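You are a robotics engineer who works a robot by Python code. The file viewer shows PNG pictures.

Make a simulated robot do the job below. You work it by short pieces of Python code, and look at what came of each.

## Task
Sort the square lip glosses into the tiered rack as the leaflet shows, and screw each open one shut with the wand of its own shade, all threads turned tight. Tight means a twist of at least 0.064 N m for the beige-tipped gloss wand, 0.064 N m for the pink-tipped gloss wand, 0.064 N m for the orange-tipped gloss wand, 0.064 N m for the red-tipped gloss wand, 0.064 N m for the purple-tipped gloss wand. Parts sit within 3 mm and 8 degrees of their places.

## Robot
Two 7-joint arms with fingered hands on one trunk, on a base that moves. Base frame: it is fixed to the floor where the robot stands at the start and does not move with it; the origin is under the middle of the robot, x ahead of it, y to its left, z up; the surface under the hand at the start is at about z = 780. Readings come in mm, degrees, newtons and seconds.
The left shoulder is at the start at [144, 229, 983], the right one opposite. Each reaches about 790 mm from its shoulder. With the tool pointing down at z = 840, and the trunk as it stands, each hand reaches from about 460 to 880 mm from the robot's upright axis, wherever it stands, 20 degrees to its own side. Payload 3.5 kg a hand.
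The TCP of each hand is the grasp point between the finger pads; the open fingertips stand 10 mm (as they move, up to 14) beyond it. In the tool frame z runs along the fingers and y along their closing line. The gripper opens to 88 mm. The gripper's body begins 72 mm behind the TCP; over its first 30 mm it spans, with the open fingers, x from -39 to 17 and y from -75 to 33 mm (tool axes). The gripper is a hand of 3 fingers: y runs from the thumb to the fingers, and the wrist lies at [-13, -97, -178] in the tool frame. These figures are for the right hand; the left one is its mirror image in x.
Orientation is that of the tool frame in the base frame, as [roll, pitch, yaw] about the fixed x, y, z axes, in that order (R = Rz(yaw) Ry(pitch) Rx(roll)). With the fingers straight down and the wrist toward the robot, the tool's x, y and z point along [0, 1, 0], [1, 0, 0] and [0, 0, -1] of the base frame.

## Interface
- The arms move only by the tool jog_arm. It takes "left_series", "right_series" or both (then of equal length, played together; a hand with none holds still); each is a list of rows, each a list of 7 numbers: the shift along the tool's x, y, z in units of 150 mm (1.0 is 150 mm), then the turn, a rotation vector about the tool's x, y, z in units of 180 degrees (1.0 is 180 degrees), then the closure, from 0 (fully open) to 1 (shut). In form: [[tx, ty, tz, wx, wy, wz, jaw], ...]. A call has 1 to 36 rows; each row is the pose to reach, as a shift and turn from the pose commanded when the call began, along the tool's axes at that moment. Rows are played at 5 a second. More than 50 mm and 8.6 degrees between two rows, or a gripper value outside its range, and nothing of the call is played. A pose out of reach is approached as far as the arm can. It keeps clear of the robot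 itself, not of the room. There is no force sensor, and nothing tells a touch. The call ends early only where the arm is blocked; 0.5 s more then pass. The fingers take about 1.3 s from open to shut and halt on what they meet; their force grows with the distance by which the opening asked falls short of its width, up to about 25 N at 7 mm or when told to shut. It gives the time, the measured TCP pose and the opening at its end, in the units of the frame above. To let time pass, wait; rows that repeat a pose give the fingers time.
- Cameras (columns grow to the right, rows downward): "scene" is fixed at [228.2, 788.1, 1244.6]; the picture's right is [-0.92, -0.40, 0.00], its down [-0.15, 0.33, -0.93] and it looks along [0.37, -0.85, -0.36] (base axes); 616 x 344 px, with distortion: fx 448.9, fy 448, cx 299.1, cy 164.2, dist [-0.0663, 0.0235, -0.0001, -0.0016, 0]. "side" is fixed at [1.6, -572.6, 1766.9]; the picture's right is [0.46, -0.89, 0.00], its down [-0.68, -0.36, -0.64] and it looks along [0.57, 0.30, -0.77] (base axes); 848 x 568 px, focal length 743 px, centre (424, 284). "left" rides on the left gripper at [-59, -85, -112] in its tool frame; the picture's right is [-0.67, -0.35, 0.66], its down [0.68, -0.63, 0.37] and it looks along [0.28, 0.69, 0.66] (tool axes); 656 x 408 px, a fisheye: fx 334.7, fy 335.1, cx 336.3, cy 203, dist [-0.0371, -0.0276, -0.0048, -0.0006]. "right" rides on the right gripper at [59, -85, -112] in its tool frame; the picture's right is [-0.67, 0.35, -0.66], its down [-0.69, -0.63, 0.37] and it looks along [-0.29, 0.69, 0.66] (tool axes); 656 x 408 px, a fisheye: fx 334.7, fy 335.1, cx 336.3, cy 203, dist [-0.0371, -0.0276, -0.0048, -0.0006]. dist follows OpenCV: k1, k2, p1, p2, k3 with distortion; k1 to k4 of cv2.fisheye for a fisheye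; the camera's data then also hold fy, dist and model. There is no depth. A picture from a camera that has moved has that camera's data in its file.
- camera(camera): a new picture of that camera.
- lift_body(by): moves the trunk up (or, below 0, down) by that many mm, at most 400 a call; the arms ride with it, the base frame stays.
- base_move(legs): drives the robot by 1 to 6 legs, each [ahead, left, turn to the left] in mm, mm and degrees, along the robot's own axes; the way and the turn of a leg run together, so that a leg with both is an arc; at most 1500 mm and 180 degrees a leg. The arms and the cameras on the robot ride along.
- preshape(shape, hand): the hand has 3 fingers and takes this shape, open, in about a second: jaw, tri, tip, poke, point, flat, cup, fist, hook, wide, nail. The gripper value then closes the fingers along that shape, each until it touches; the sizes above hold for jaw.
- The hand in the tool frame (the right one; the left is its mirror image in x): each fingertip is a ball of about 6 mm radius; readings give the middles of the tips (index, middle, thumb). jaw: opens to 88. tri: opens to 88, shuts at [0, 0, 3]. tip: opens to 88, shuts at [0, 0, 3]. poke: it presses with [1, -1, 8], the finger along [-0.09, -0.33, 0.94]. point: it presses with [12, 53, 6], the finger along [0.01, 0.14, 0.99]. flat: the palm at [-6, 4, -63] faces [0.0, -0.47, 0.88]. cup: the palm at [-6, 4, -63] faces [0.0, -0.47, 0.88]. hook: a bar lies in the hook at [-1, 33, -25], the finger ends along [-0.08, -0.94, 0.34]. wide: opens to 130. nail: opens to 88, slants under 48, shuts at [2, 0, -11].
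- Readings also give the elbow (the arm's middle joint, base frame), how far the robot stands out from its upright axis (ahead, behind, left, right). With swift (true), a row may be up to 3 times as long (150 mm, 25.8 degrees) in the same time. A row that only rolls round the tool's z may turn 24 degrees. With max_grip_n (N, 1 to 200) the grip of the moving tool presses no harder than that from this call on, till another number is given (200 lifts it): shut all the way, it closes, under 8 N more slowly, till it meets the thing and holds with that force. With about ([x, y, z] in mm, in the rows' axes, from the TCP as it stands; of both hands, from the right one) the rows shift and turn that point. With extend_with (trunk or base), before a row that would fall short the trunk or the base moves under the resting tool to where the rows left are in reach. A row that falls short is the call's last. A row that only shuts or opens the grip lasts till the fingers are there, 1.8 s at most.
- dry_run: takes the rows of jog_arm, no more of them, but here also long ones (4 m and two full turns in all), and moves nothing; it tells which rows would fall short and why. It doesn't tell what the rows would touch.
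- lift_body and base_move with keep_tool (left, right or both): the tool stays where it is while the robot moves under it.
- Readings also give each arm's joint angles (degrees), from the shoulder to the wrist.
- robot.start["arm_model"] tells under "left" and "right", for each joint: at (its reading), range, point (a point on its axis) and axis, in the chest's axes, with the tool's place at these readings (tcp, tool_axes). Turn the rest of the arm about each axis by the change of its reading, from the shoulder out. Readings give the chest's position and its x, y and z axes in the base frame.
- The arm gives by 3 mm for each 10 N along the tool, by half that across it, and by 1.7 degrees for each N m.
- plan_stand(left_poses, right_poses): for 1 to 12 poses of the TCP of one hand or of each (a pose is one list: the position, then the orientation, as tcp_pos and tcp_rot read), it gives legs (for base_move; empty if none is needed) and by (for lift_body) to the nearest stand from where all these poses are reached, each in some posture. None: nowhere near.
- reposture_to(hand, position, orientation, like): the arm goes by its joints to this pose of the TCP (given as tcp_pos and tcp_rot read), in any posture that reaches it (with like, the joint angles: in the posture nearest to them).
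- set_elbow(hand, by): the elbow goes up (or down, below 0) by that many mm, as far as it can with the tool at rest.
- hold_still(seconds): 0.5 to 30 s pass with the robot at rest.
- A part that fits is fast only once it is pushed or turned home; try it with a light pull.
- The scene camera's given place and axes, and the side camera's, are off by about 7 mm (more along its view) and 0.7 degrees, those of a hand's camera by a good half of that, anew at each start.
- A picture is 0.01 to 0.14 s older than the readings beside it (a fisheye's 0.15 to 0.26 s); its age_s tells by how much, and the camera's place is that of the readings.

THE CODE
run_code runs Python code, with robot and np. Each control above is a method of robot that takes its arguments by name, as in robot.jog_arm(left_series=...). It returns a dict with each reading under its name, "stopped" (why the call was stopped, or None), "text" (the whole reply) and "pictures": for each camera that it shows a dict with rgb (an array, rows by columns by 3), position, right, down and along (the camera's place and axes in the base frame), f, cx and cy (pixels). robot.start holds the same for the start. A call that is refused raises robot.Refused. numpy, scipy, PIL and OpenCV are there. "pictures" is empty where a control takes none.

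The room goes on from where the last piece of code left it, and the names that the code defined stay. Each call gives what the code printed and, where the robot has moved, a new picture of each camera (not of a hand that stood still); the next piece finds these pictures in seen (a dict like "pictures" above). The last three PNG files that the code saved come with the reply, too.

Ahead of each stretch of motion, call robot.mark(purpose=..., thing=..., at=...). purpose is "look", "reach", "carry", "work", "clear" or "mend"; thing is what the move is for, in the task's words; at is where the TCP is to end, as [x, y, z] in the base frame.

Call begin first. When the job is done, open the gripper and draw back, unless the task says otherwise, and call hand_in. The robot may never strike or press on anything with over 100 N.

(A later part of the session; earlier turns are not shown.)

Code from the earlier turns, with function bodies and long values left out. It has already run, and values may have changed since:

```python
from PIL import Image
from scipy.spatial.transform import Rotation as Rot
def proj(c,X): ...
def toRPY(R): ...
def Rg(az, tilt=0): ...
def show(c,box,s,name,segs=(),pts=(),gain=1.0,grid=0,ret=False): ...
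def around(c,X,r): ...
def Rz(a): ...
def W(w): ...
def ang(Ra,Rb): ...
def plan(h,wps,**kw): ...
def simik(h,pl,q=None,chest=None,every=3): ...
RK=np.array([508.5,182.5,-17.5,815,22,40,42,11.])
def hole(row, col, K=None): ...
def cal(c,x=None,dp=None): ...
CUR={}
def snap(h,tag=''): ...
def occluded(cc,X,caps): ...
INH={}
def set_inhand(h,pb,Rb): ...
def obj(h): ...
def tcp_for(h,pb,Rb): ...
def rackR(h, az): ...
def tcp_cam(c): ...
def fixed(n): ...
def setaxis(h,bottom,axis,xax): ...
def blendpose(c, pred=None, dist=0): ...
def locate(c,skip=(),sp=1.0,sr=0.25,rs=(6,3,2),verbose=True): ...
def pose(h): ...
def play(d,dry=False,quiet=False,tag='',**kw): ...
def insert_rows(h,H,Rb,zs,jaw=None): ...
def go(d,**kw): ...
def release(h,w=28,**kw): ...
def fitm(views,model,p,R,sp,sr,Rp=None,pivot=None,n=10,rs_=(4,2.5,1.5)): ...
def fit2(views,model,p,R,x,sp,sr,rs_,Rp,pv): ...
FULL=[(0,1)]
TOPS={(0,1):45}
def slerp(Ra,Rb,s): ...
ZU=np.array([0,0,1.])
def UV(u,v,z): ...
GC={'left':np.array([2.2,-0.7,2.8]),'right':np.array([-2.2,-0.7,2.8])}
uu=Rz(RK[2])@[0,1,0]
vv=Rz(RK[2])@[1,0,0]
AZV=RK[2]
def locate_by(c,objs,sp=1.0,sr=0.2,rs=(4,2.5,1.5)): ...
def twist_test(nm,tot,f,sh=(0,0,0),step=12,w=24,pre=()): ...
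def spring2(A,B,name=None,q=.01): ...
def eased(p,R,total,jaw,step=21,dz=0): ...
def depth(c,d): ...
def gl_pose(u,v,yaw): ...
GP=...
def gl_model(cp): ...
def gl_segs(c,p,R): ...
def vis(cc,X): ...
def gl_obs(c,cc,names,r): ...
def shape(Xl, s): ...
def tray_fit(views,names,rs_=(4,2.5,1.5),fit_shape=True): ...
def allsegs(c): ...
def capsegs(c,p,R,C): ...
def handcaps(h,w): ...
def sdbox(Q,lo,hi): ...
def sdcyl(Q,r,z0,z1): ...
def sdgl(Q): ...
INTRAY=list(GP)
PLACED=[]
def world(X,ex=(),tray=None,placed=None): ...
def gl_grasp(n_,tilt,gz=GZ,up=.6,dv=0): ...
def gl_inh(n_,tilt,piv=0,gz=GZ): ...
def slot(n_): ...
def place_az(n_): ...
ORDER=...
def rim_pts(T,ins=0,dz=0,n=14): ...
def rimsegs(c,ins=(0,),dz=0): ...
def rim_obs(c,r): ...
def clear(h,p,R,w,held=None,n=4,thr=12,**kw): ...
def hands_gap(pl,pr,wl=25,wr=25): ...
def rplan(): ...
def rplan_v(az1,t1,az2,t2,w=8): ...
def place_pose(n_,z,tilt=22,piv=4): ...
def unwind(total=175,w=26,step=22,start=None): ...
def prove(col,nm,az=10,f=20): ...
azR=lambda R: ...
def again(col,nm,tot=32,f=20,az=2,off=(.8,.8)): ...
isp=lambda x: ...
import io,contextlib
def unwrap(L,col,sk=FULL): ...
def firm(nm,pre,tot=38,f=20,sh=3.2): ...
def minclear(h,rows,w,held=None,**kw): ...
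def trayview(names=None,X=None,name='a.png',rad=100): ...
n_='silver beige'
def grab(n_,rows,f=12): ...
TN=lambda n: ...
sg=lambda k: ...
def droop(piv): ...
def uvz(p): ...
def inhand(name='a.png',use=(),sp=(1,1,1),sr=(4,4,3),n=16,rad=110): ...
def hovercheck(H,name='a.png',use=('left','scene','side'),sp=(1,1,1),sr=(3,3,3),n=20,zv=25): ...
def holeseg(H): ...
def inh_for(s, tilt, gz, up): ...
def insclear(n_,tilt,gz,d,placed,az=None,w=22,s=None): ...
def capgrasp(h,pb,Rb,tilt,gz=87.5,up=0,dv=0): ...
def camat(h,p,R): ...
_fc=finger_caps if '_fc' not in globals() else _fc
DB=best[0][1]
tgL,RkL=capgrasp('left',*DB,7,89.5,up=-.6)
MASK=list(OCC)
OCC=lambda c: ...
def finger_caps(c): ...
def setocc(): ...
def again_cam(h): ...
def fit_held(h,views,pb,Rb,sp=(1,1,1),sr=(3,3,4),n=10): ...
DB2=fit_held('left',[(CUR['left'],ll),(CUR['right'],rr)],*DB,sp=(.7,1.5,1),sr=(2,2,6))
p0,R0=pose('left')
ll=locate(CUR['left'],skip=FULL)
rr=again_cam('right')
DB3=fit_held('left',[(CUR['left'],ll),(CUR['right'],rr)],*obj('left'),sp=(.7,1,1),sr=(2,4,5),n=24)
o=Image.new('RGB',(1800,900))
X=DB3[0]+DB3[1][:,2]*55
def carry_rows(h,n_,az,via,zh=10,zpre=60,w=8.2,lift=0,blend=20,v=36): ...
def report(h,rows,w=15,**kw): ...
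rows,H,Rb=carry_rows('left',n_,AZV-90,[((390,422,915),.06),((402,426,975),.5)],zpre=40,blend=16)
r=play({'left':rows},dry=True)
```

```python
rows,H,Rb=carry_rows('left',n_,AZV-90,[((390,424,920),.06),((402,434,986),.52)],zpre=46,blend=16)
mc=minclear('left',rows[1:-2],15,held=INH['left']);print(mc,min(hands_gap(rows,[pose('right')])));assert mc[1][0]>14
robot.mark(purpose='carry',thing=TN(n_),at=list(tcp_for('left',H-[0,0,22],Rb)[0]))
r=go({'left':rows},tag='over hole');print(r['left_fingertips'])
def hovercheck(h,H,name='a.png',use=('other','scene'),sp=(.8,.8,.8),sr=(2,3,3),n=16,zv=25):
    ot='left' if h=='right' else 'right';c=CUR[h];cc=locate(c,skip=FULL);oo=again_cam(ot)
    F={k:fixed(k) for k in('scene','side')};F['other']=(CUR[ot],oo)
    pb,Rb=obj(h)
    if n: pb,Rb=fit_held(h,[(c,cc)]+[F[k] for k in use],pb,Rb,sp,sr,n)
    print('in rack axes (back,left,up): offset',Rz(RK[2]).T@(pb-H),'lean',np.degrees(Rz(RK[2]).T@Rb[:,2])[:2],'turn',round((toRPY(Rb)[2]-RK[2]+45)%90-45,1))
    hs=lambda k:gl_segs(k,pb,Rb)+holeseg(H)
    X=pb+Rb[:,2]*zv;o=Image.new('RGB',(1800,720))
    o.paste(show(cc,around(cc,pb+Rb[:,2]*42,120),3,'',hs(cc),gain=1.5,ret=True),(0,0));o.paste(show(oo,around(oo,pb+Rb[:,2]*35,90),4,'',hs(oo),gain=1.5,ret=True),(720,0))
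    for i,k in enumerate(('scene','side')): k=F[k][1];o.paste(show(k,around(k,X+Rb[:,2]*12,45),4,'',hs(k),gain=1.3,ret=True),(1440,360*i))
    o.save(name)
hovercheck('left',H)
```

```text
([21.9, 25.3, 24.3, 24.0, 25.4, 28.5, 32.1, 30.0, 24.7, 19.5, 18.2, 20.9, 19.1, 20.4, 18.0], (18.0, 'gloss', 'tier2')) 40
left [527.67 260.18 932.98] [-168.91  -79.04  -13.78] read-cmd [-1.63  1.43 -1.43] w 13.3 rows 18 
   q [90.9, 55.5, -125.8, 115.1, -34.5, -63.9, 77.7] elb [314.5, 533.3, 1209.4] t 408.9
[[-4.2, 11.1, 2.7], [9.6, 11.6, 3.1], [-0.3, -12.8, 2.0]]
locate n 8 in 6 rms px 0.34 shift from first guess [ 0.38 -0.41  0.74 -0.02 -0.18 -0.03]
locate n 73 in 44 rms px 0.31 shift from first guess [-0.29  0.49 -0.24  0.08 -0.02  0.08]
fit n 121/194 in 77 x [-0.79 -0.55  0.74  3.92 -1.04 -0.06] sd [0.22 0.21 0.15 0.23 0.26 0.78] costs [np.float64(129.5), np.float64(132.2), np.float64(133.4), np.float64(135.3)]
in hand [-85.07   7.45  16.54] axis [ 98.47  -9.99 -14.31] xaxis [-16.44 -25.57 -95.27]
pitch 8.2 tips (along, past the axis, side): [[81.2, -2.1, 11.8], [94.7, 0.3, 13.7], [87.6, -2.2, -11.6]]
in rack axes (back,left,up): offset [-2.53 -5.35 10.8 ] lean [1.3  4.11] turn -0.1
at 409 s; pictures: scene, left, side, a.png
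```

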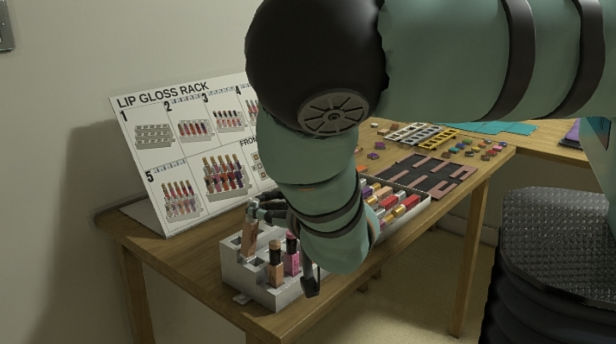

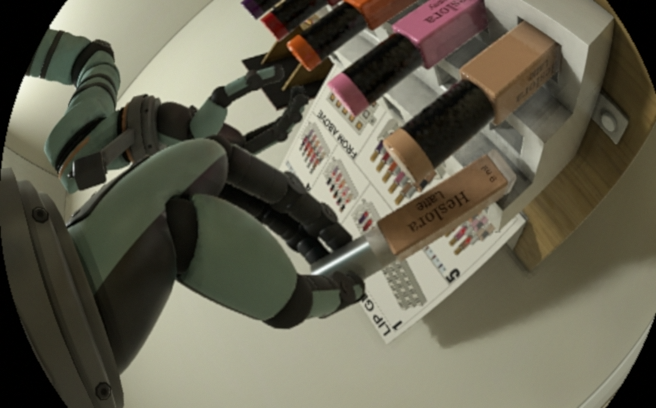

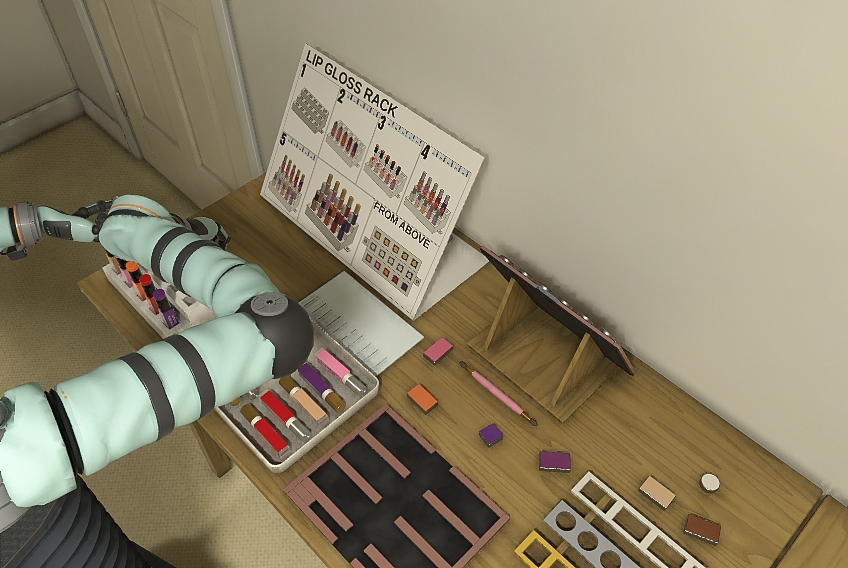

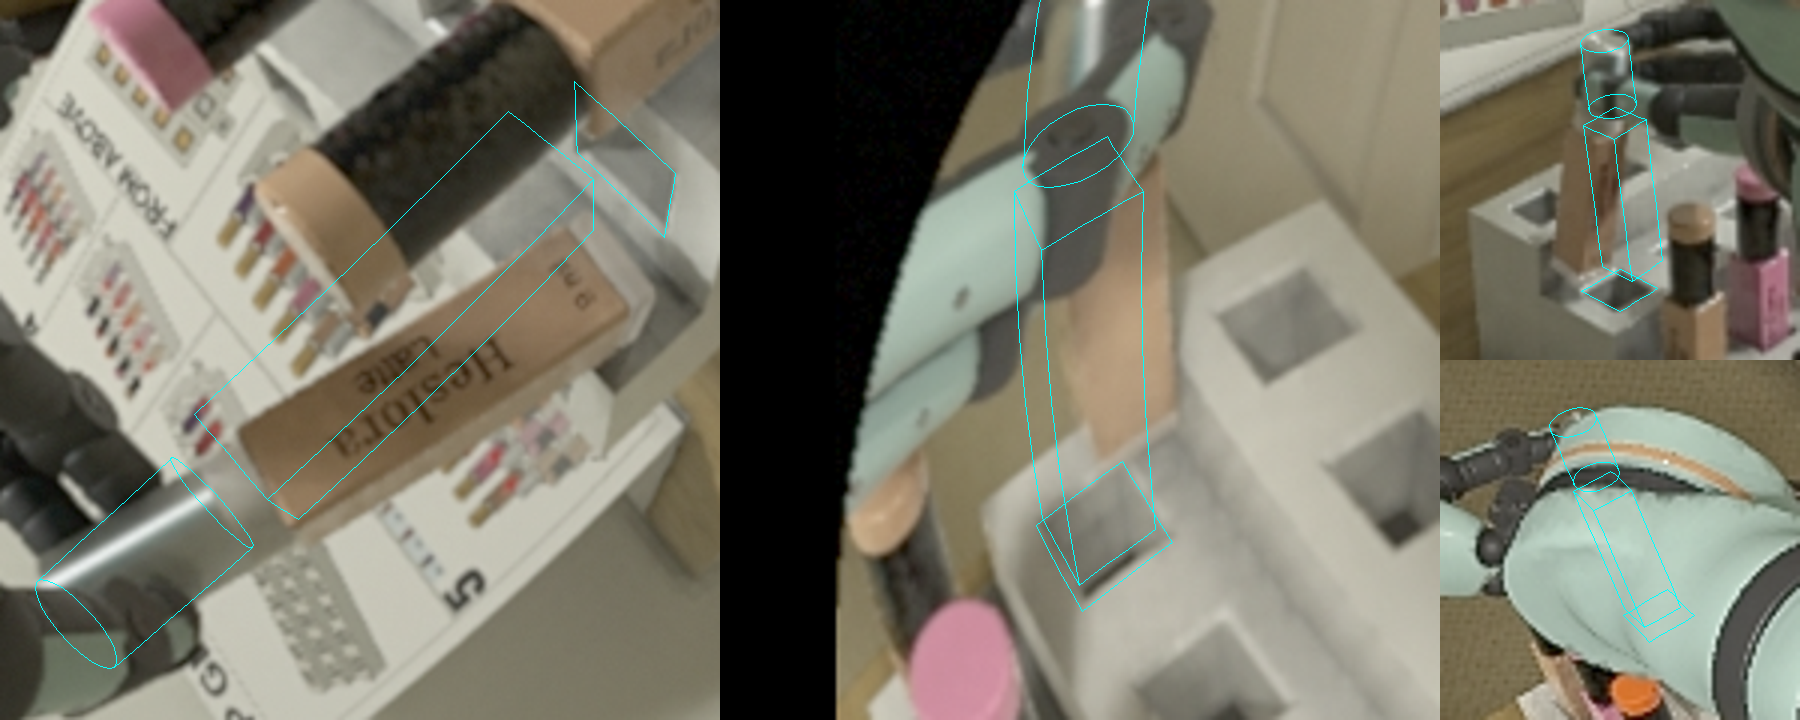

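```python
def hand_mask(h):
    p,R=pose(h);return [(p+R@a,p+R@b,r_) for a,b,r_,_ in handcaps(h,14)]
def finger_caps(c):
    ot='left' if c['name']=='right' else 'right'
    return _fc(c)+MASK+(HM[ot] if ot in HM else [])
HM={}
def widefit(h,views,sa=(-10,-5,0,5,10),sb=(-8,-4,0,4,8),n=2):
    HM.clear();HM[h]=hand_mask(h);p,R=pose(h);b0,M0=INH[h];g=GC[h];best=[]
    for a in sa:
        for b in sb:
            Q=Rot.from_rotvec(M0@np.radians([a,b,0])).as_matrix();pb,Rb=p+R@(g+Q@(b0-g)),R@Q@M0
            try:
                with contextlib.redirect_stdout(io.StringIO()): o=fitm(views,gl_model,pb,Rb,(1,1,1),(2,2,4),Rp=Rb,pivot=Rb.T@(p+R@g-pb),n=n)
                best.append((fit2.cost,a,b,o))
            except Exception as e: pass
    best.sort(key=lambda a:a[0]);print([(round(x[0]),x[1],x[2]) for x in best[:5]]);set_inhand(h,*best[0][3])
INH['left']=(np.array([-85.76,2.45,18.84]),INH['left'][1]);setaxis('left',[-85.76,2.45,18.84],[98.32,-3.86,-17.83],[-18.22,-25.35,-95])
widefit('left',[(CUR['left'],cal(CUR['left'])),(CUR['right'],cal(CUR['right'])),fixed('scene')])
hovercheck('left',H)
```

```text
[(125, -5, 4), (129, -10, 4), (129, -10, -8), (130, -5, 8), (132, -10, 0)]
in hand [-82.86  -5.43  30.73] axis [ 95.08   4.73 -30.61] xaxis [-27.64 -31.62 -90.75]
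locate n 8 in 6 rms px 0.34 shift from first guess [ 0.38 -0.41  0.74 -0.02 -0.18 -0.03]
locate n 73 in 44 rms px 0.32 shift from first guess [ 0.03  0.31  0.11  0.05 -0.12  0.04]
fit n 145/194 in 101 x [-0.92  0.18  0.18  0.43  1.48  0.09] sd [0.24 0.18 0.14 0.19 0.24 0.58] costs [np.float64(104.8), np.float64(105.6), np.float64(109.4), np.float64(109.7)]
in hand [-81.89  -3.62  33.3 ] axis [ 94.44   3.2  -32.73] xaxis [-30.12 -31.57 -89.98]
pitch 19.1 tips (along, past the axis, side): [[83.9, -3.5, 12.0], [96.8, 1.4, 12.1], [87.0, -2.9, -12.0]]
in rack axes (back,left,up): offset [11.17  9.67 11.25] lean [-7.23 -5.92] turn -4.1
at 409 s; pictures: a.png
```

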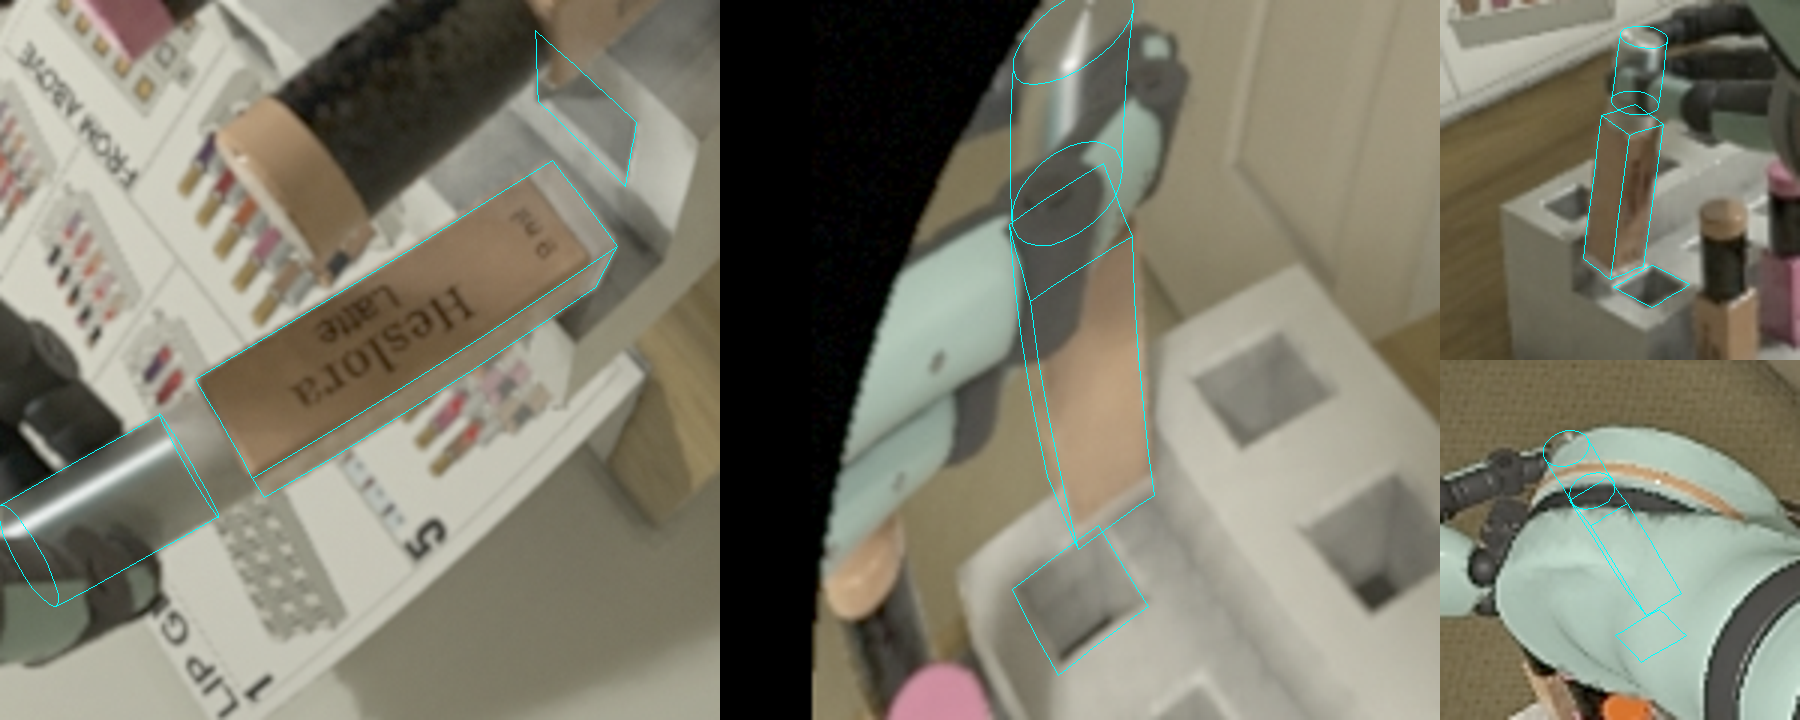

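```python
Rb=rackR('left',AZV-90);p1,R1=tcp_for('left',H+[0,0,4],Rb);print(uvz(pose('left')[0]),uvz(p1),ang(pose('left')[1],R1))
p0,R0=pose('left');rows=[(p0+(p1-p0)*s+[0,0,2*np.sin(np.pi*s)],slerp(R0,R1,s),1.) for s in(.4,.85,1)]
report('left',rows);r=go({'left':rows},tag='aligned');print(r['left_fingertips']);HM['left']=hand_mask('left');hovercheck('left',H,sr=(2.5,2.5,3),n=20)
```

```text
[407.1 424.8 934.1] [406.2 424.8 928.8] 10.11295307045726
[406.7 424.8 933.9] [414.3 435.7 846.4] [(3.3, 'gloss', 'tier2'), (7.5, 'gloss', 'tier1')]
[406.3 424.8 930.5] [409.9 430.7 842.3] [(3.4, 'gloss', 'tier1'), (7.8, 'gloss', 'tier2')]
[406.2 424.8 928.8] [408.4 429.  840.4] [(1.5, 'gloss', 'tier1'), (9.3, 'gloss', 'tier2')]
left [527.61 258.5  928.32] [174.65 -70.7    5.77] read-cmd [-0.28 -1.06 -1.32] w 13.4 rows 3 
   q [91.7, 56.2, -123.7, 116.3, -28.4, -59.3, 79.8] elb [315.7, 539.6, 1214.9] t 409.8
[[-4.2, 11.1, 2.7], [9.6, 11.6, 3.1], [-0.3, -12.8, 2.0]]
locate n 9 in 8 rms px 0.27 shift from first guess [ 0.48 -0.68 -0.91  0.22  0.04 -0.06]
locate n 69 in 41 rms px 0.3 shift from first guess [ 0.03  0.3   0.1   0.02 -0.12  0.02]
fit n 144/198 in 111 x [-0.64  0.15  0.05  0.28  0.4   0.57] sd [0.27 0.19 0.13 0.19 0.27 0.57] costs [np.float64(98.6), np.float64(99.7), np.float64(100.0), np.float64(100.7)]
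in hand [-81.54  -2.7   34.24] axis [ 94.28   2.52 -33.23] xaxis [-30.91 -30.64 -90.03]
pitch 19.4 tips (along, past the axis, side): [[83.7, -4.0, 11.7], [96.6, 0.9, 11.9], [87.1, -3.4, -12.3]]
in rack axes (back,left,up): offset [ 1.59 -1.34  2.27] lean [-0.18  0.05] turn 0.4
at 410 s; pictures: scene, left, side, a.png
```

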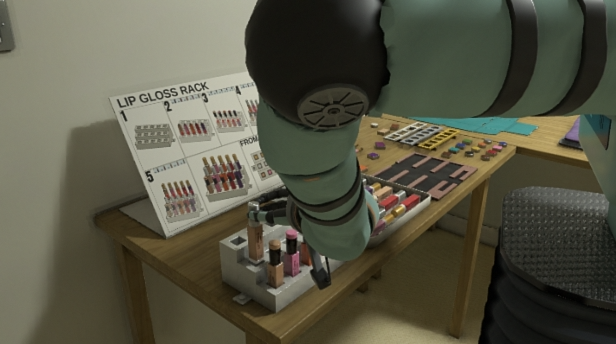

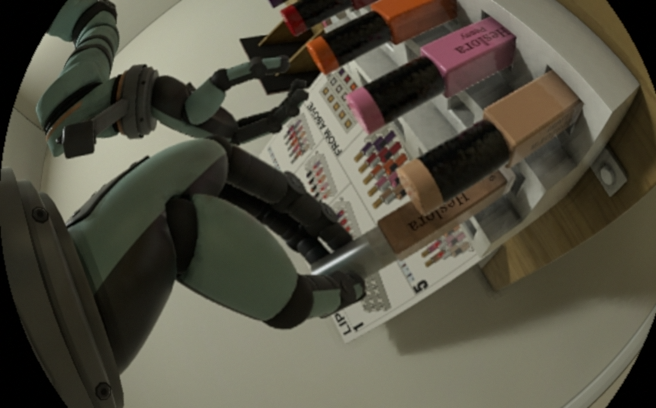

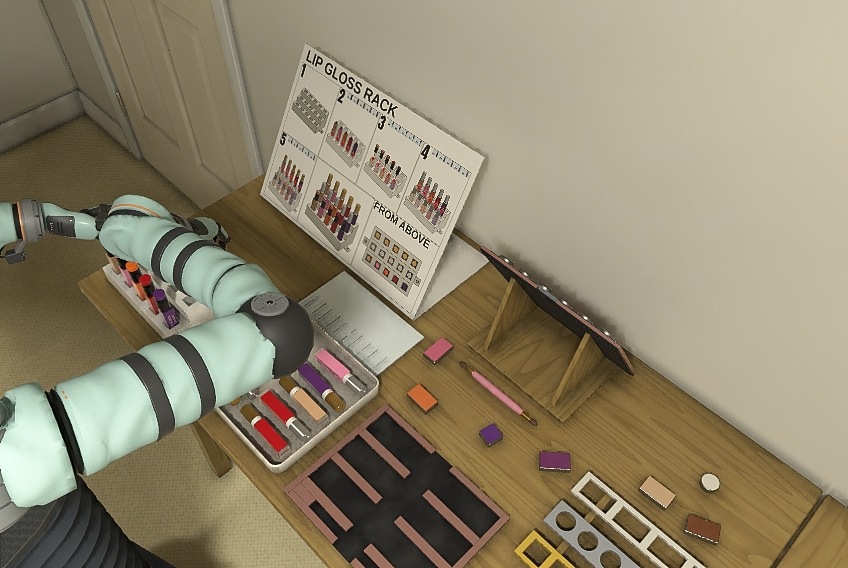

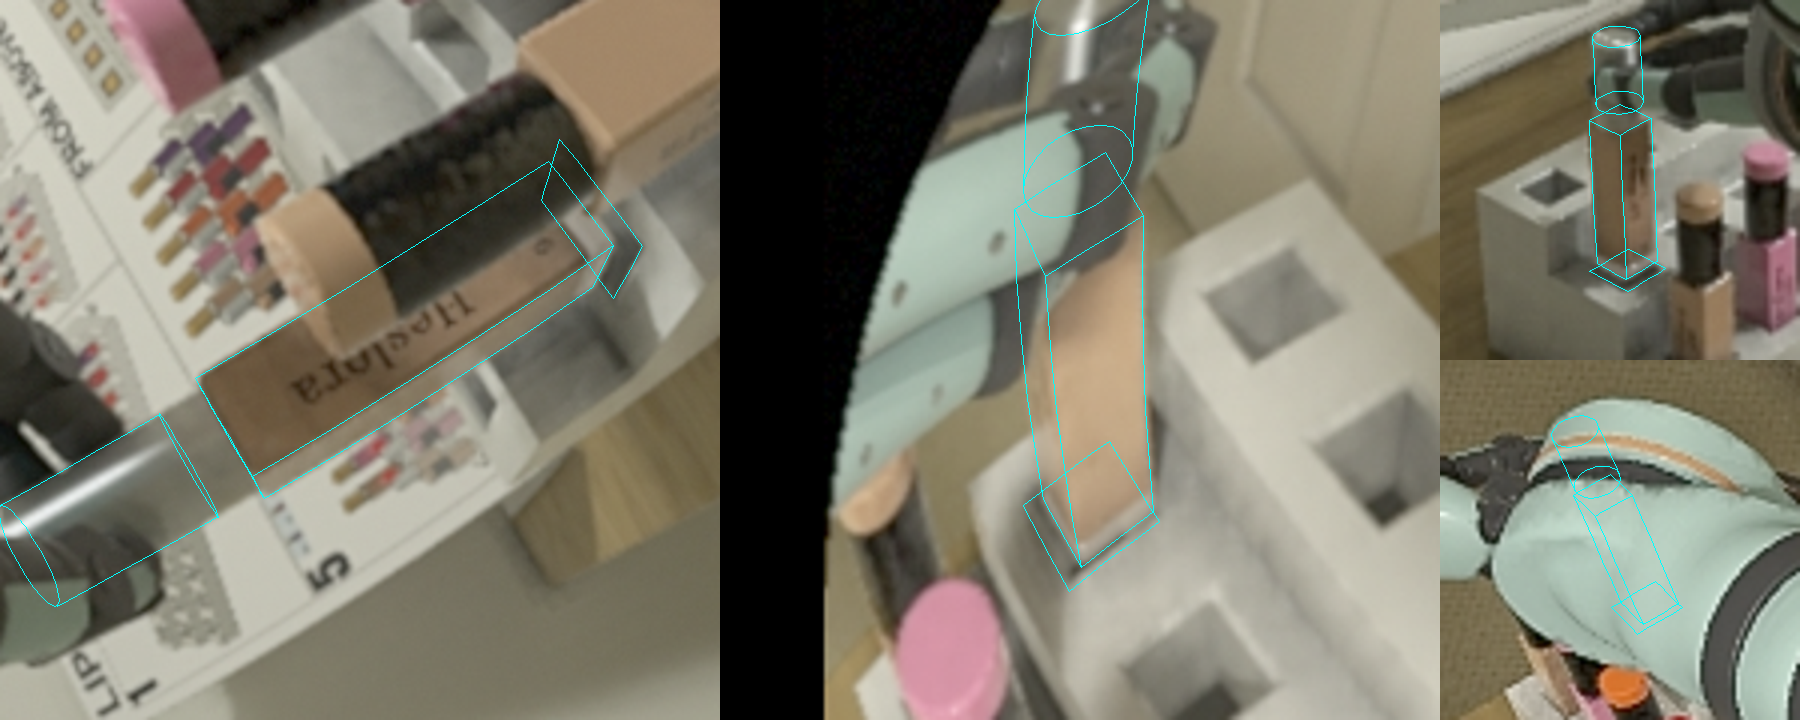

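```python
Rb=rackR('left',AZV-90);rows=insert_rows('left',H-uu*.3+vv*.1,Rb,[2,-3,-11,-19,-24.5,-26.5])
print([clear('left',p,R,22,n=1) for p,R,_ in rows[-3:]])
r=go({'left':rows},tag='inserted');print(r['left_fingertips']);HM['left']=hand_mask('left');hovercheck('left',H,n=6,zv=40)
```

```text
[[], [(8.3, 'index', 'in01')], [(6.4, 'index', 'in01')]]
left [526.79 259.15 898.21] [175.58 -70.46   4.41] read-cmd [-1.04  0.66 -0.13] w 13.0 rows 6 
   q [88.0, 53.8, -124.0, 112.7, -31.3, -60.2, 81.8] elb [320.5, 534.2, 1194.0] t 411.4
[[-4.2, 11.1, 2.7], [9.6, 11.6, 3.1], [-0.3, -12.8, 2.0]]
few edges 3
locate n 68 in 41 rms px 0.29 shift from first guess [-0.    0.38  0.16  0.06 -0.12  0.06]
fit n 113/198 in 79 x [-0.72  0.04 -0.19 -0.01  0.46 -0.37] sd [0.28 0.24 0.18 0.29 0.31 0.7 ] costs [np.float64(124.8), np.float64(125.6), np.float64(126.1), np.float64(127.7)]
in hand [-81.26  -2.22  35.57] axis [ 94.03   2.29 -33.95] xaxis [-31.58 -31.28 -89.58]
pitch 19.8 tips (along, past the axis, side): [[83.9, -4.7, 11.4], [96.8, 0.3, 11.6], [87.3, -4.1, -12.6]]
in rack axes (back,left,up): offset [  1.02  -0.32 -26.72] lean [-0.4   0.05] turn -0.4
at 411 s; pictures: scene, left, side, a.png
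```

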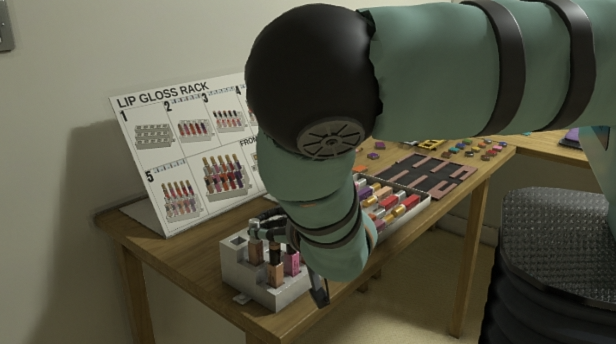

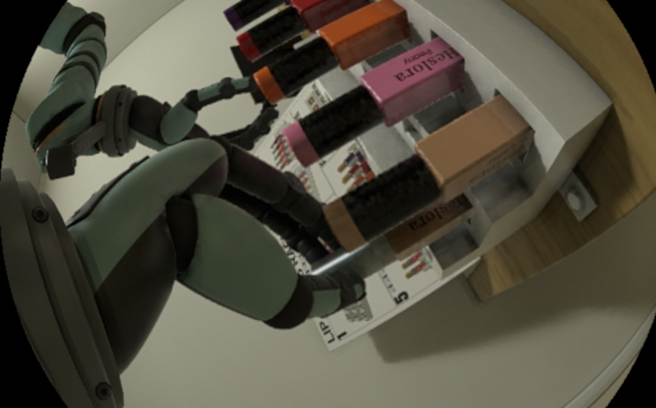

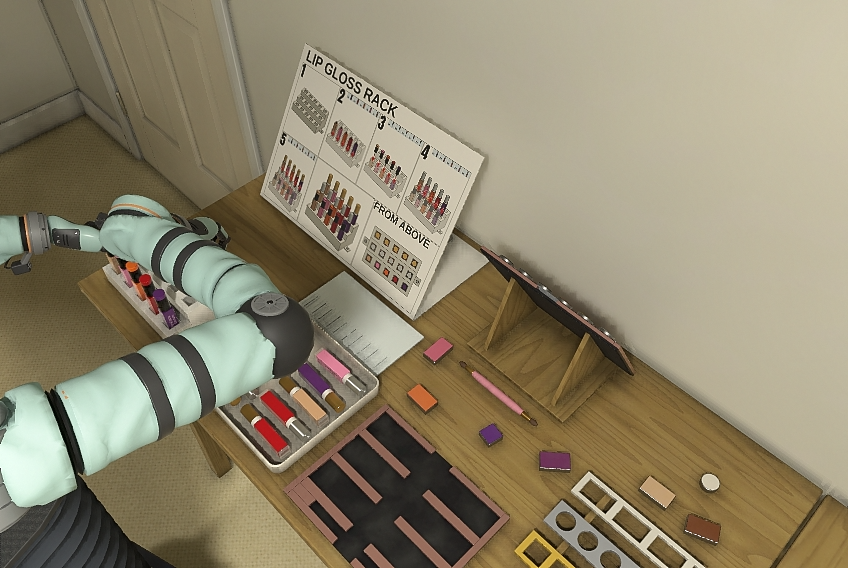

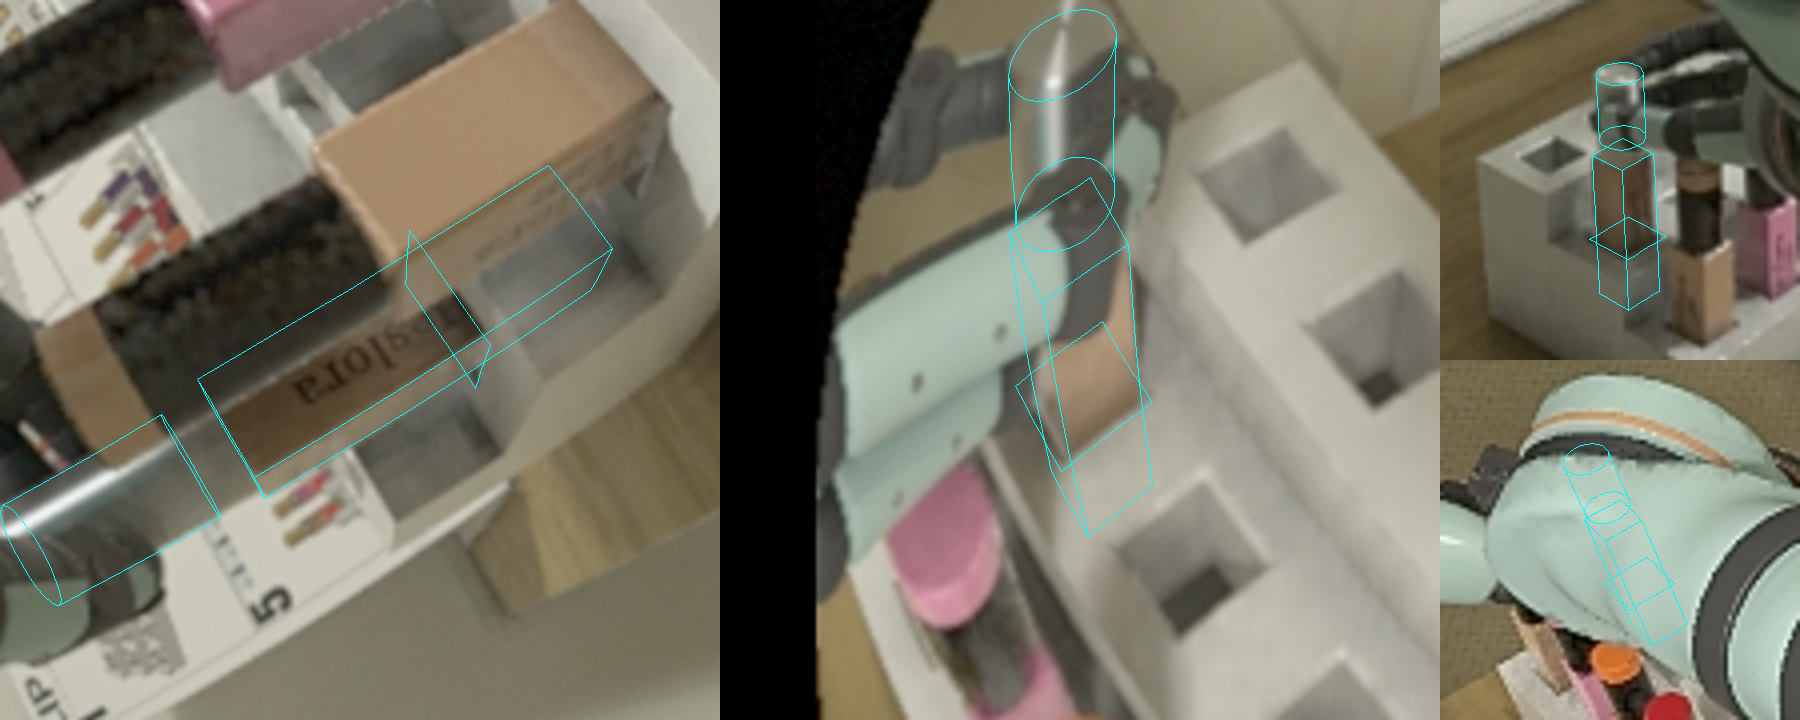

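```python
PLACED.append((1,0));FULL.append((1,0));TOPS[(1,0)]=75;setocc();HM.clear()
def seen_frac(k,n,placed):
    H=hole(*slot(n));s=int(np.sign(gl_pose(*GP[n])[1][:,2]@uu));kk=INH['right'];INH['right']=inh_for(s,21,87,0);Rb=rackR('right',place_az(n));p,R=tcp_for('right',H+[0,0,4],Rb);INH['right']=kk
    caps=[(hole(r,c)+[0,0,5],hole(r,c)+[0,0,67],10.) for r,c in [(0,c) for c in range(5)]+placed]+[(p+R@a,p+R@b,r_) for a,b,r_,_ in handcaps('right',14)]
    X=[H+Rz(RK[2])@[a*8.5,b*8.5,z] for a,b in((1,1),(-1,-1),(-1,1)) for z in(4,20,40)];cnt=0
    for x in X:
        if not vis(k,x): continue
        uv=proj(k,x)[0]
        if not(8<uv[1]<400 and np.hypot(uv[0]-336,uv[1]-203)<315) or (uv[0]<380 and uv[1]>130): continue
        cnt+=not occluded(k,x,caps)
    return cnt,(p,R)
res=[];R0=pose('left')[1]
for az in(-45,-65,-85):
  for tilt in(-25,0):
    for u,v,z in[(u,v,z) for u in(465,490) for v in(400,440,480) for z in(915,955)]:
        p,R=UV(u,v,z),Rg(az,tilt);k=camat('left',p,R);pl=[(1,0)];sc_=[];g=[]
        for n in ORDER[1:]:
            c_,P=seen_frac(k,n,pl);sc_.append(c_);pl=pl+[slot(n)]
            if slot(n)[1]<2: g+=hands_gap([(p,R)],[P,(P[0]+[0,0,60],P[1])])
        res.append((-sum(np.sqrt(sc_)),az,tilt,u,v,z,sc_,min(g),round(ang(R0,R)),uvz(k['position']),clear('left',p,R,22,n=1,thr=99)))
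res.sort(key=lambda a:a[0])
for r_ in res[:14]: print(round(r_[0],1),r_[1:])
```

```text
-25.4 (-65, 0, 490, 440, 955, [9, 9, 9, 9, 8, 7, 7, 8, 6], 43, 74, array([ 512. ,  338.9, 1063.6]), [(66.7, 'index tip', 'in10')])
-25.2 (-65, 0, 465, 440, 955, [9, 9, 9, 8, 8, 7, 8, 8, 5], 19, 74, array([ 487. ,  338.9, 1063.6]), [(49.2, 'index tip', 'in10')])
-25.2 (-65, 0, 465, 480, 955, [9, 9, 9, 6, 9, 8, 9, 6, 6], 17, 74, array([ 487. ,  378.9, 1063.6]), [(69.3, 'index tip', 'in10')])
-25.0 (-45, 0, 465, 440, 955, [9, 9, 8, 5, 8, 7, 8, 8, 8], 23, 81, array([ 451.1,  337.5, 1063.6]), [(52.9, 'index tip', 'in10')])
-25.0 (-45, -25, 490, 440, 955, [9, 9, 9, 7, 9, 9, 6, 6, 6], 55, 103, array([ 521.8,  361.2, 1078.6]), [(71.5, 'index tip', 'in10')])
-24.8 (-45, -25, 465, 480, 915, [9, 9, 9, 6, 9, 9, 6, 6, 6], 36, 103, array([ 496.8,  401.2, 1038.6]), [(54.4, 'index tip', 'tier2')])
-24.8 (-45, 0, 465, 480, 955, [9, 9, 8, 5, 9, 5, 9, 9, 6], 22, 81, array([ 451.1,  377.5, 1063.6]), [(71.4, 'thumb tip', 'in10')])
-24.7 (-45, 0, 490, 480, 955, [9, 9, 9, 6, 9, 8, 9, 6, 4], 46, 81, array([ 476.1,  377.5, 1063.6]), [(89.0, 'index tip', 'in10')])
-24.7 (-45, 0, 490, 440, 955, [9, 9, 9, 7, 9, 8, 8, 7, 3], 47, 81, array([ 476.1,  337.5, 1063.6]), [(70.8, 'index tip', 'in10')])
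-24.6 (-45, -25, 465, 440, 955, [9, 9, 9, 6, 6, 8, 9, 6, 6], 30, 103, array([ 496.8,  361.2, 1078.6]), [(54.1, 'index tip', 'in10')])
-24.6 (-45, -25, 465, 480, 955, [9, 9, 9, 6, 9, 8, 6, 6, 6], 27, 103, array([ 496.8,  401.2, 1078.6]), [(70.8, 'thumb tip', 'in10')])
-24.4 (-45, -25, 490, 480, 955, [9, 9, 9, 7, 9, 6, 6, 6, 6], 52, 103, array([ 521.8,  401.2, 1078.6]), [(89.4, 'index tip', 'in10')])
-24.4 (-65, 0, 490, 480, 955, [8, 9, 9, 6, 9, 9, 6, 6, 5], 41, 74, array([ 512. ,  378.9, 1063.6]), [(83.6, 'index tip', 'in10')])
-24.2 (-45, -25, 490, 480, 915, [9, 9, 9, 6, 9, 6, 6, 6, 6], 59, 103, array([ 521.8,  401.2, 1038.6]), [(67.7, 'index tip', 'tier2')])
at 411 s; pictures: none, as the robot has not moved
```

```python
def deepest(n_,tilt,gz,dv,w,m=.4):
    tg,Rk=gl_grasp(n_,tilt,gz,up=0,dv=dv);lim=None
    for z in np.arange(16,-2.1,-.5):
        c_=clear('right',tg+[0,0,z],Rk,w,n=1,thr=99)[0]
        if c_[0]<m: return z+.5,c_[1],c_[2]
    return z,'',''
for gz in(74,78,82,87):
    print(gz,[(dv,deepest('silver purple',9,gz,dv,21)) for dv in(0,1,2,3)])
print(GC, gl_grasp('silver purple',9,87,up=0)[0][2])
```

```text
74 [(0, (np.float64(4.5), 'thumb', 'gold orange')), (1, (np.float64(4.0), 'thumb tip', 'silver purple')), (2, (np.float64(6.5), 'thumb tip', 'silver purple')), (3, (np.float64(8.0), 'thumb tip', 'silver purple'))]
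78 [(0, (np.float64(5.0), 'thumb', 'gold orange')), (1, (np.float64(4.5), 'thumb', 'gold orange')), (2, (np.float64(6.5), 'thumb tip', 'silver purple')), (3, (np.float64(8.0), 'thumb tip', 'silver purple'))]
82 [(0, (np.float64(7.0), 'thumb tip', 'gold orange')), (1, (np.float64(5.0), 'thumb', 'gold orange')), (2, (np.float64(6.5), 'thumb tip', 'silver purple')), (3, (np.float64(8.0), 'thumb tip', 'silver purple'))]
87 [(0, (np.float64(10.0), 'thumb tip', 'gold orange')), (1, (np.float64(7.5), 'thumb tip', 'gold orange')), (2, (np.float64(6.5), 'thumb tip', 'silver purple')), (3, (np.float64(8.0), 'thumb tip', 'silver purple'))]
{'left': array([ 2.2, -0.7,  2.8]), 'right': array([-2.2, -0.7,  2.8])} 796.3923775104997
at 411 s; pictures: none, as the robot has not moved
```

```python
robot.mark(purpose='clear',thing=TN(n_),at=list(pose('left')[0]));release('left',22)
LP=UV(487,440,950),Rg(-63);p0,R0=pose('left')
pl=plan('left',[(p0+[0,0,30]-vv*6,R0,None,16),(LP[0],LP[1],None,30)],blend=10,w=8.2)
n_='silver purple';tg,Rk=gl_grasp(n_,9,80,up=0,dv=.5)
pr=plan('right',[(tg+[0,0,62]+uu*25,Rk,None,34),(tg+[0,0,15],Rk,None,20)],blend=18)
a,b=minclear('left',pl,22),minclear('right',pr,21);print(a,b,min(hands_gap(pl,pr)));assert min(a[0][2:])>6 and b[1][0]>2
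robot.mark(purpose='reach',thing=TN(n_),at=list(tg));go({'left':pl,'right':pr},tag='hover '+n_)
locate(CUR['left'],skip=FULL)
def trayloc(ex=()): return locate_by(CUR['right'],[(gl_model,*gl_pose(*GP[n])) for n in INTRAY if n not in ex])
trayloc();print(uvz(pose('right')[0])-uvz(tg));trayview()
```

```text
left [526.6  259.3  898.25] [175.59 -70.45   4.34] read-cmd [-0.59  0.42  0.12] w 21.1 rows 1 
   q [88.0, 53.9, -124.0, 112.7, -31.3, -60.2, 81.8] elb [316.6, 534.0, 1193.6] t 412.6
([2.1, 3.4, 8.5, 10.1, 12.7, 15.3, 19.9, 26.5, 34.2, 42.5, 51.1, 59.0, 61.9], (2.1, 'middle tip', 'in10')) ([34.2, 28.9, 40.1, 59.8, 49.2, 35.3, 21.3, 9.2, 5.2], (5.2, 'thumb tip', 'gold orange')) 114
left [566.38 330.68 951.5 ] [-179.89    0.07   27.08] read-cmd [-0.23 -0.81  1.89] w 21.4 rows 13 
   q [112.4, 53.8, -135.2, 82.9, -8.7, 32.2, 93.4] elb [312.1, 503.5, 1305.1] t 416.4
right [491.13 -61.87 810.77] [-179.85   -8.85   70.52] read-cmd [-1.21 -2.54 -0.95] w 21.1 rows 13 
   q [56.6, 57.4, -78.1, 109.7, 45.7, -78.0, 127.9] elb [258.6, -304.5, 1096.1] t 416.4
locate n 62 in 49 rms px 0.23 shift from first guess [ 0.19 -0.07  0.11 -0.04 -0.11  0.14]
locate_by n 239 in 201 shift [ 0.58  0.03 -0.12  0.13 -0.1  -0.01]
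[-1.3  0.4 14.2]
at 416 s; pictures: scene, right, left, side, a.png
```

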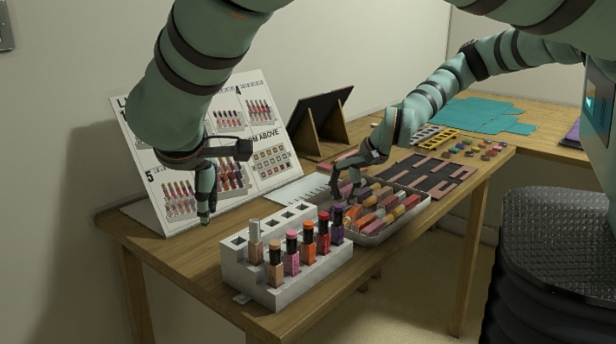

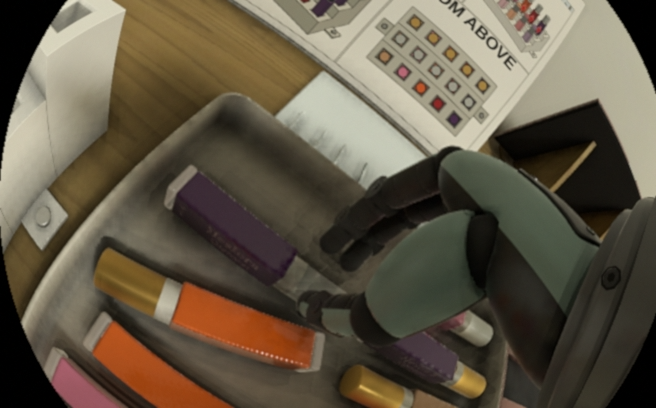

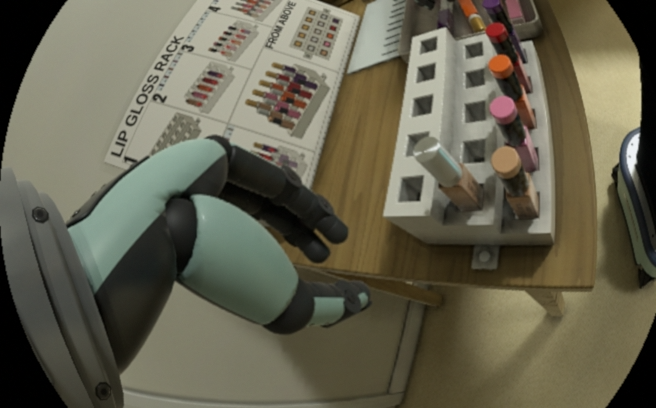

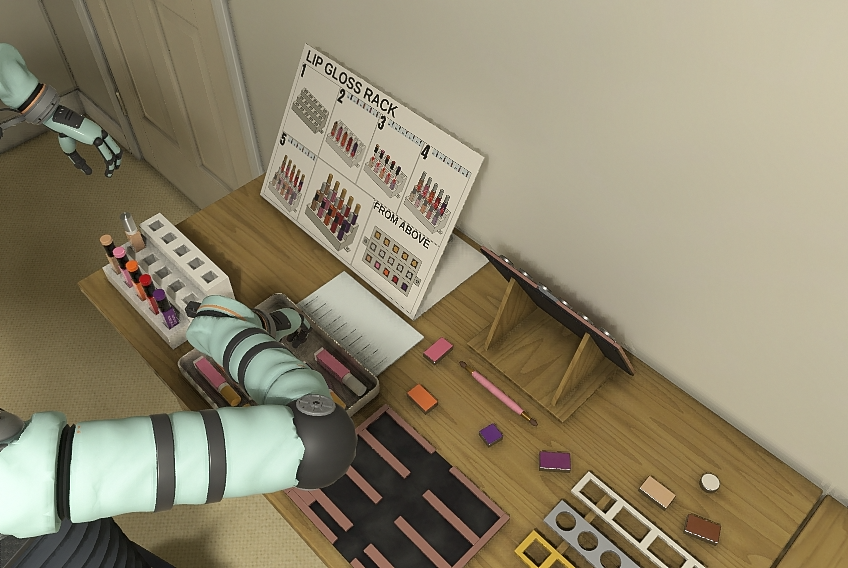

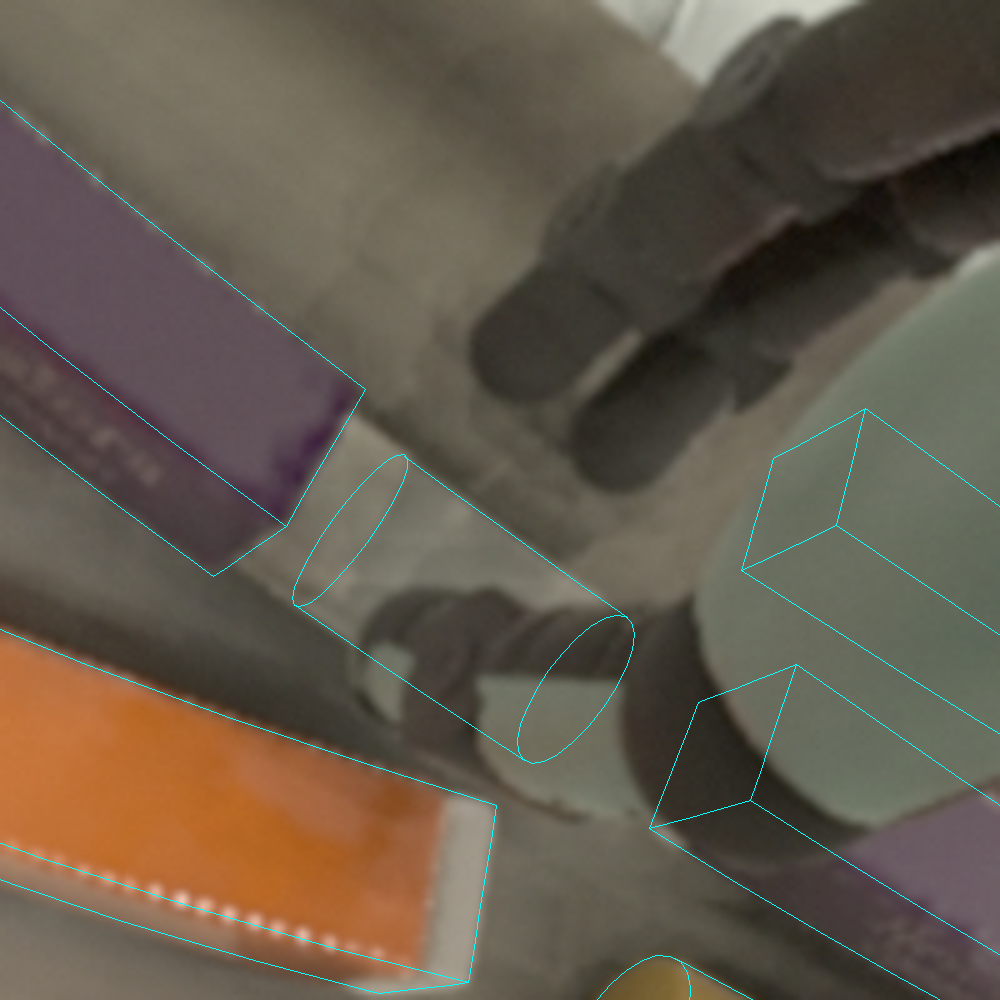

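```python
tgF,Rk=gl_grasp(n_,9,84.5,up=-.8,dv=.3);need=clear('right',tgF,Rk,22,ex=[n_],n=3,thr=5);print('final',need)
t1,_=gl_grasp(n_,9,80,up=6,dv=.5);t2,_=gl_grasp(n_,9,84.5,up=5.5,dv=.3)
for w in(21,30,36,40,44): print(w,clear('right',t2,Rk,w,ex=[n_],n=3,thr=5))
print(clear('right',t1,Rk,21,n=3,thr=5))
```

```text
final [(-5.1, 'thumb', 'gold orange')]
21 [(-0.4, 'thumb tip', 'gold orange')]
30 [(-4.4, 'thumb tip', 'gold orange')]
36 [(-6.9, 'thumb tip', 'gold orange')]
40 [(-8.2, 'thumb tip', 'gold orange')]
44 [(-8.4, 'thumb tip', 'gold orange')]
[(1.1, 'thumb tip', 'gold orange'), (1.6, 'thumb tip', 'silver purple')]
at 416 s; pictures: none, as the robot has not moved
```

```python
rows=[(t1+[0,0,3],Rk,W(21)),(t1,Rk,W(21)),(t2,Rk,W(35)),(t2,Rk,W(35)),((t2+tgF)/2,Rk,W(23)),(tgF,Rk,W(22))]
robot.mark(purpose='reach',thing=TN(n_),at=list(tgF));r=go({'right':rows},max_grip_n=13,tag='round '+n_);print(r['right_fingertips'])
def refit(names,sp=(1.5,3,.01),sr=(.01,.01,3),starts=((0,0),),use=()):
    c=CUR['right'];V=[(c,cal(c))]+[fixed(k) for k in use]
    for n in names:
        pb,Rb=gl_pose(*GP[n]);best=[]
        for d0,d1 in starts:   # shifts (in v) of the bottom end and of the cap end
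            g=GP[n]+[0,d0,np.degrees((d1-d0)/101)*np.sign(Rb[:,2]@uu)];p_,R_=gl_pose(*g)
            with contextlib.redirect_stdout(io.StringIO()): o=fitm(V,gl_model,p_,R_,sp,sr,Rp=np.c_[uu,-vv,ZU],pivot=(0,0,50),n=6)
            best.append((fit2.cost,o))
        best.sort(key=lambda a:a[0]);p_,R_=best[0][1];a=R_[:,2];g=np.array([p_@uu,p_@vv,np.degrees(np.arctan2(a@vv,a@uu))]);g[2]=GP[n][2]+(g[2]-GP[n][2]+180)%360-180
        print(n,'cost',[round(b[0]) for b in best[:3]],'moved: bottom',uvz(p_-pb)[:2],'cap',uvz(p_+a*87-pb-Rb[:,2]*87)[:2]);GP[n]=g
trayloc(ex=['gold orange']);print(uvz(pose('right')[0])-uvz(tgF));refit(['gold orange'],starts=((0,0),(-4,1),(-8,2)));refit([n_],sp=(1,1,.01),sr=(.01,.01,1));trayview()
```

```text
right [489.9  -64.52 795.41] [-179.91   -8.89   70.54] read-cmd [-0.98 -0.43 -0.55] w 22.6 rows 6 
   q [55.0, 56.6, -78.4, 108.1, 43.2, -76.4, 127.6] elb [258.4, -302.7, 1086.2] t 418.0
[[4.6, 14.4, 2.2], [-8.8, 15.5, 2.8], [0.4, -14.1, 1.8]]
locate_by n 168 in 126 shift [-0.18  0.03 -0.14  0.04 -0.03  0.08]
[ 0.  -0.4 -0.3]
gold orange cost [45, 48, 53] moved: bottom [-2.3 -8.9] cap [-0.6  0.4]
silver purple cost [34] moved: bottom [0.1 0.1] cap [0.  1.6]
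at 418 s; pictures: scene, right, side, a.png
```

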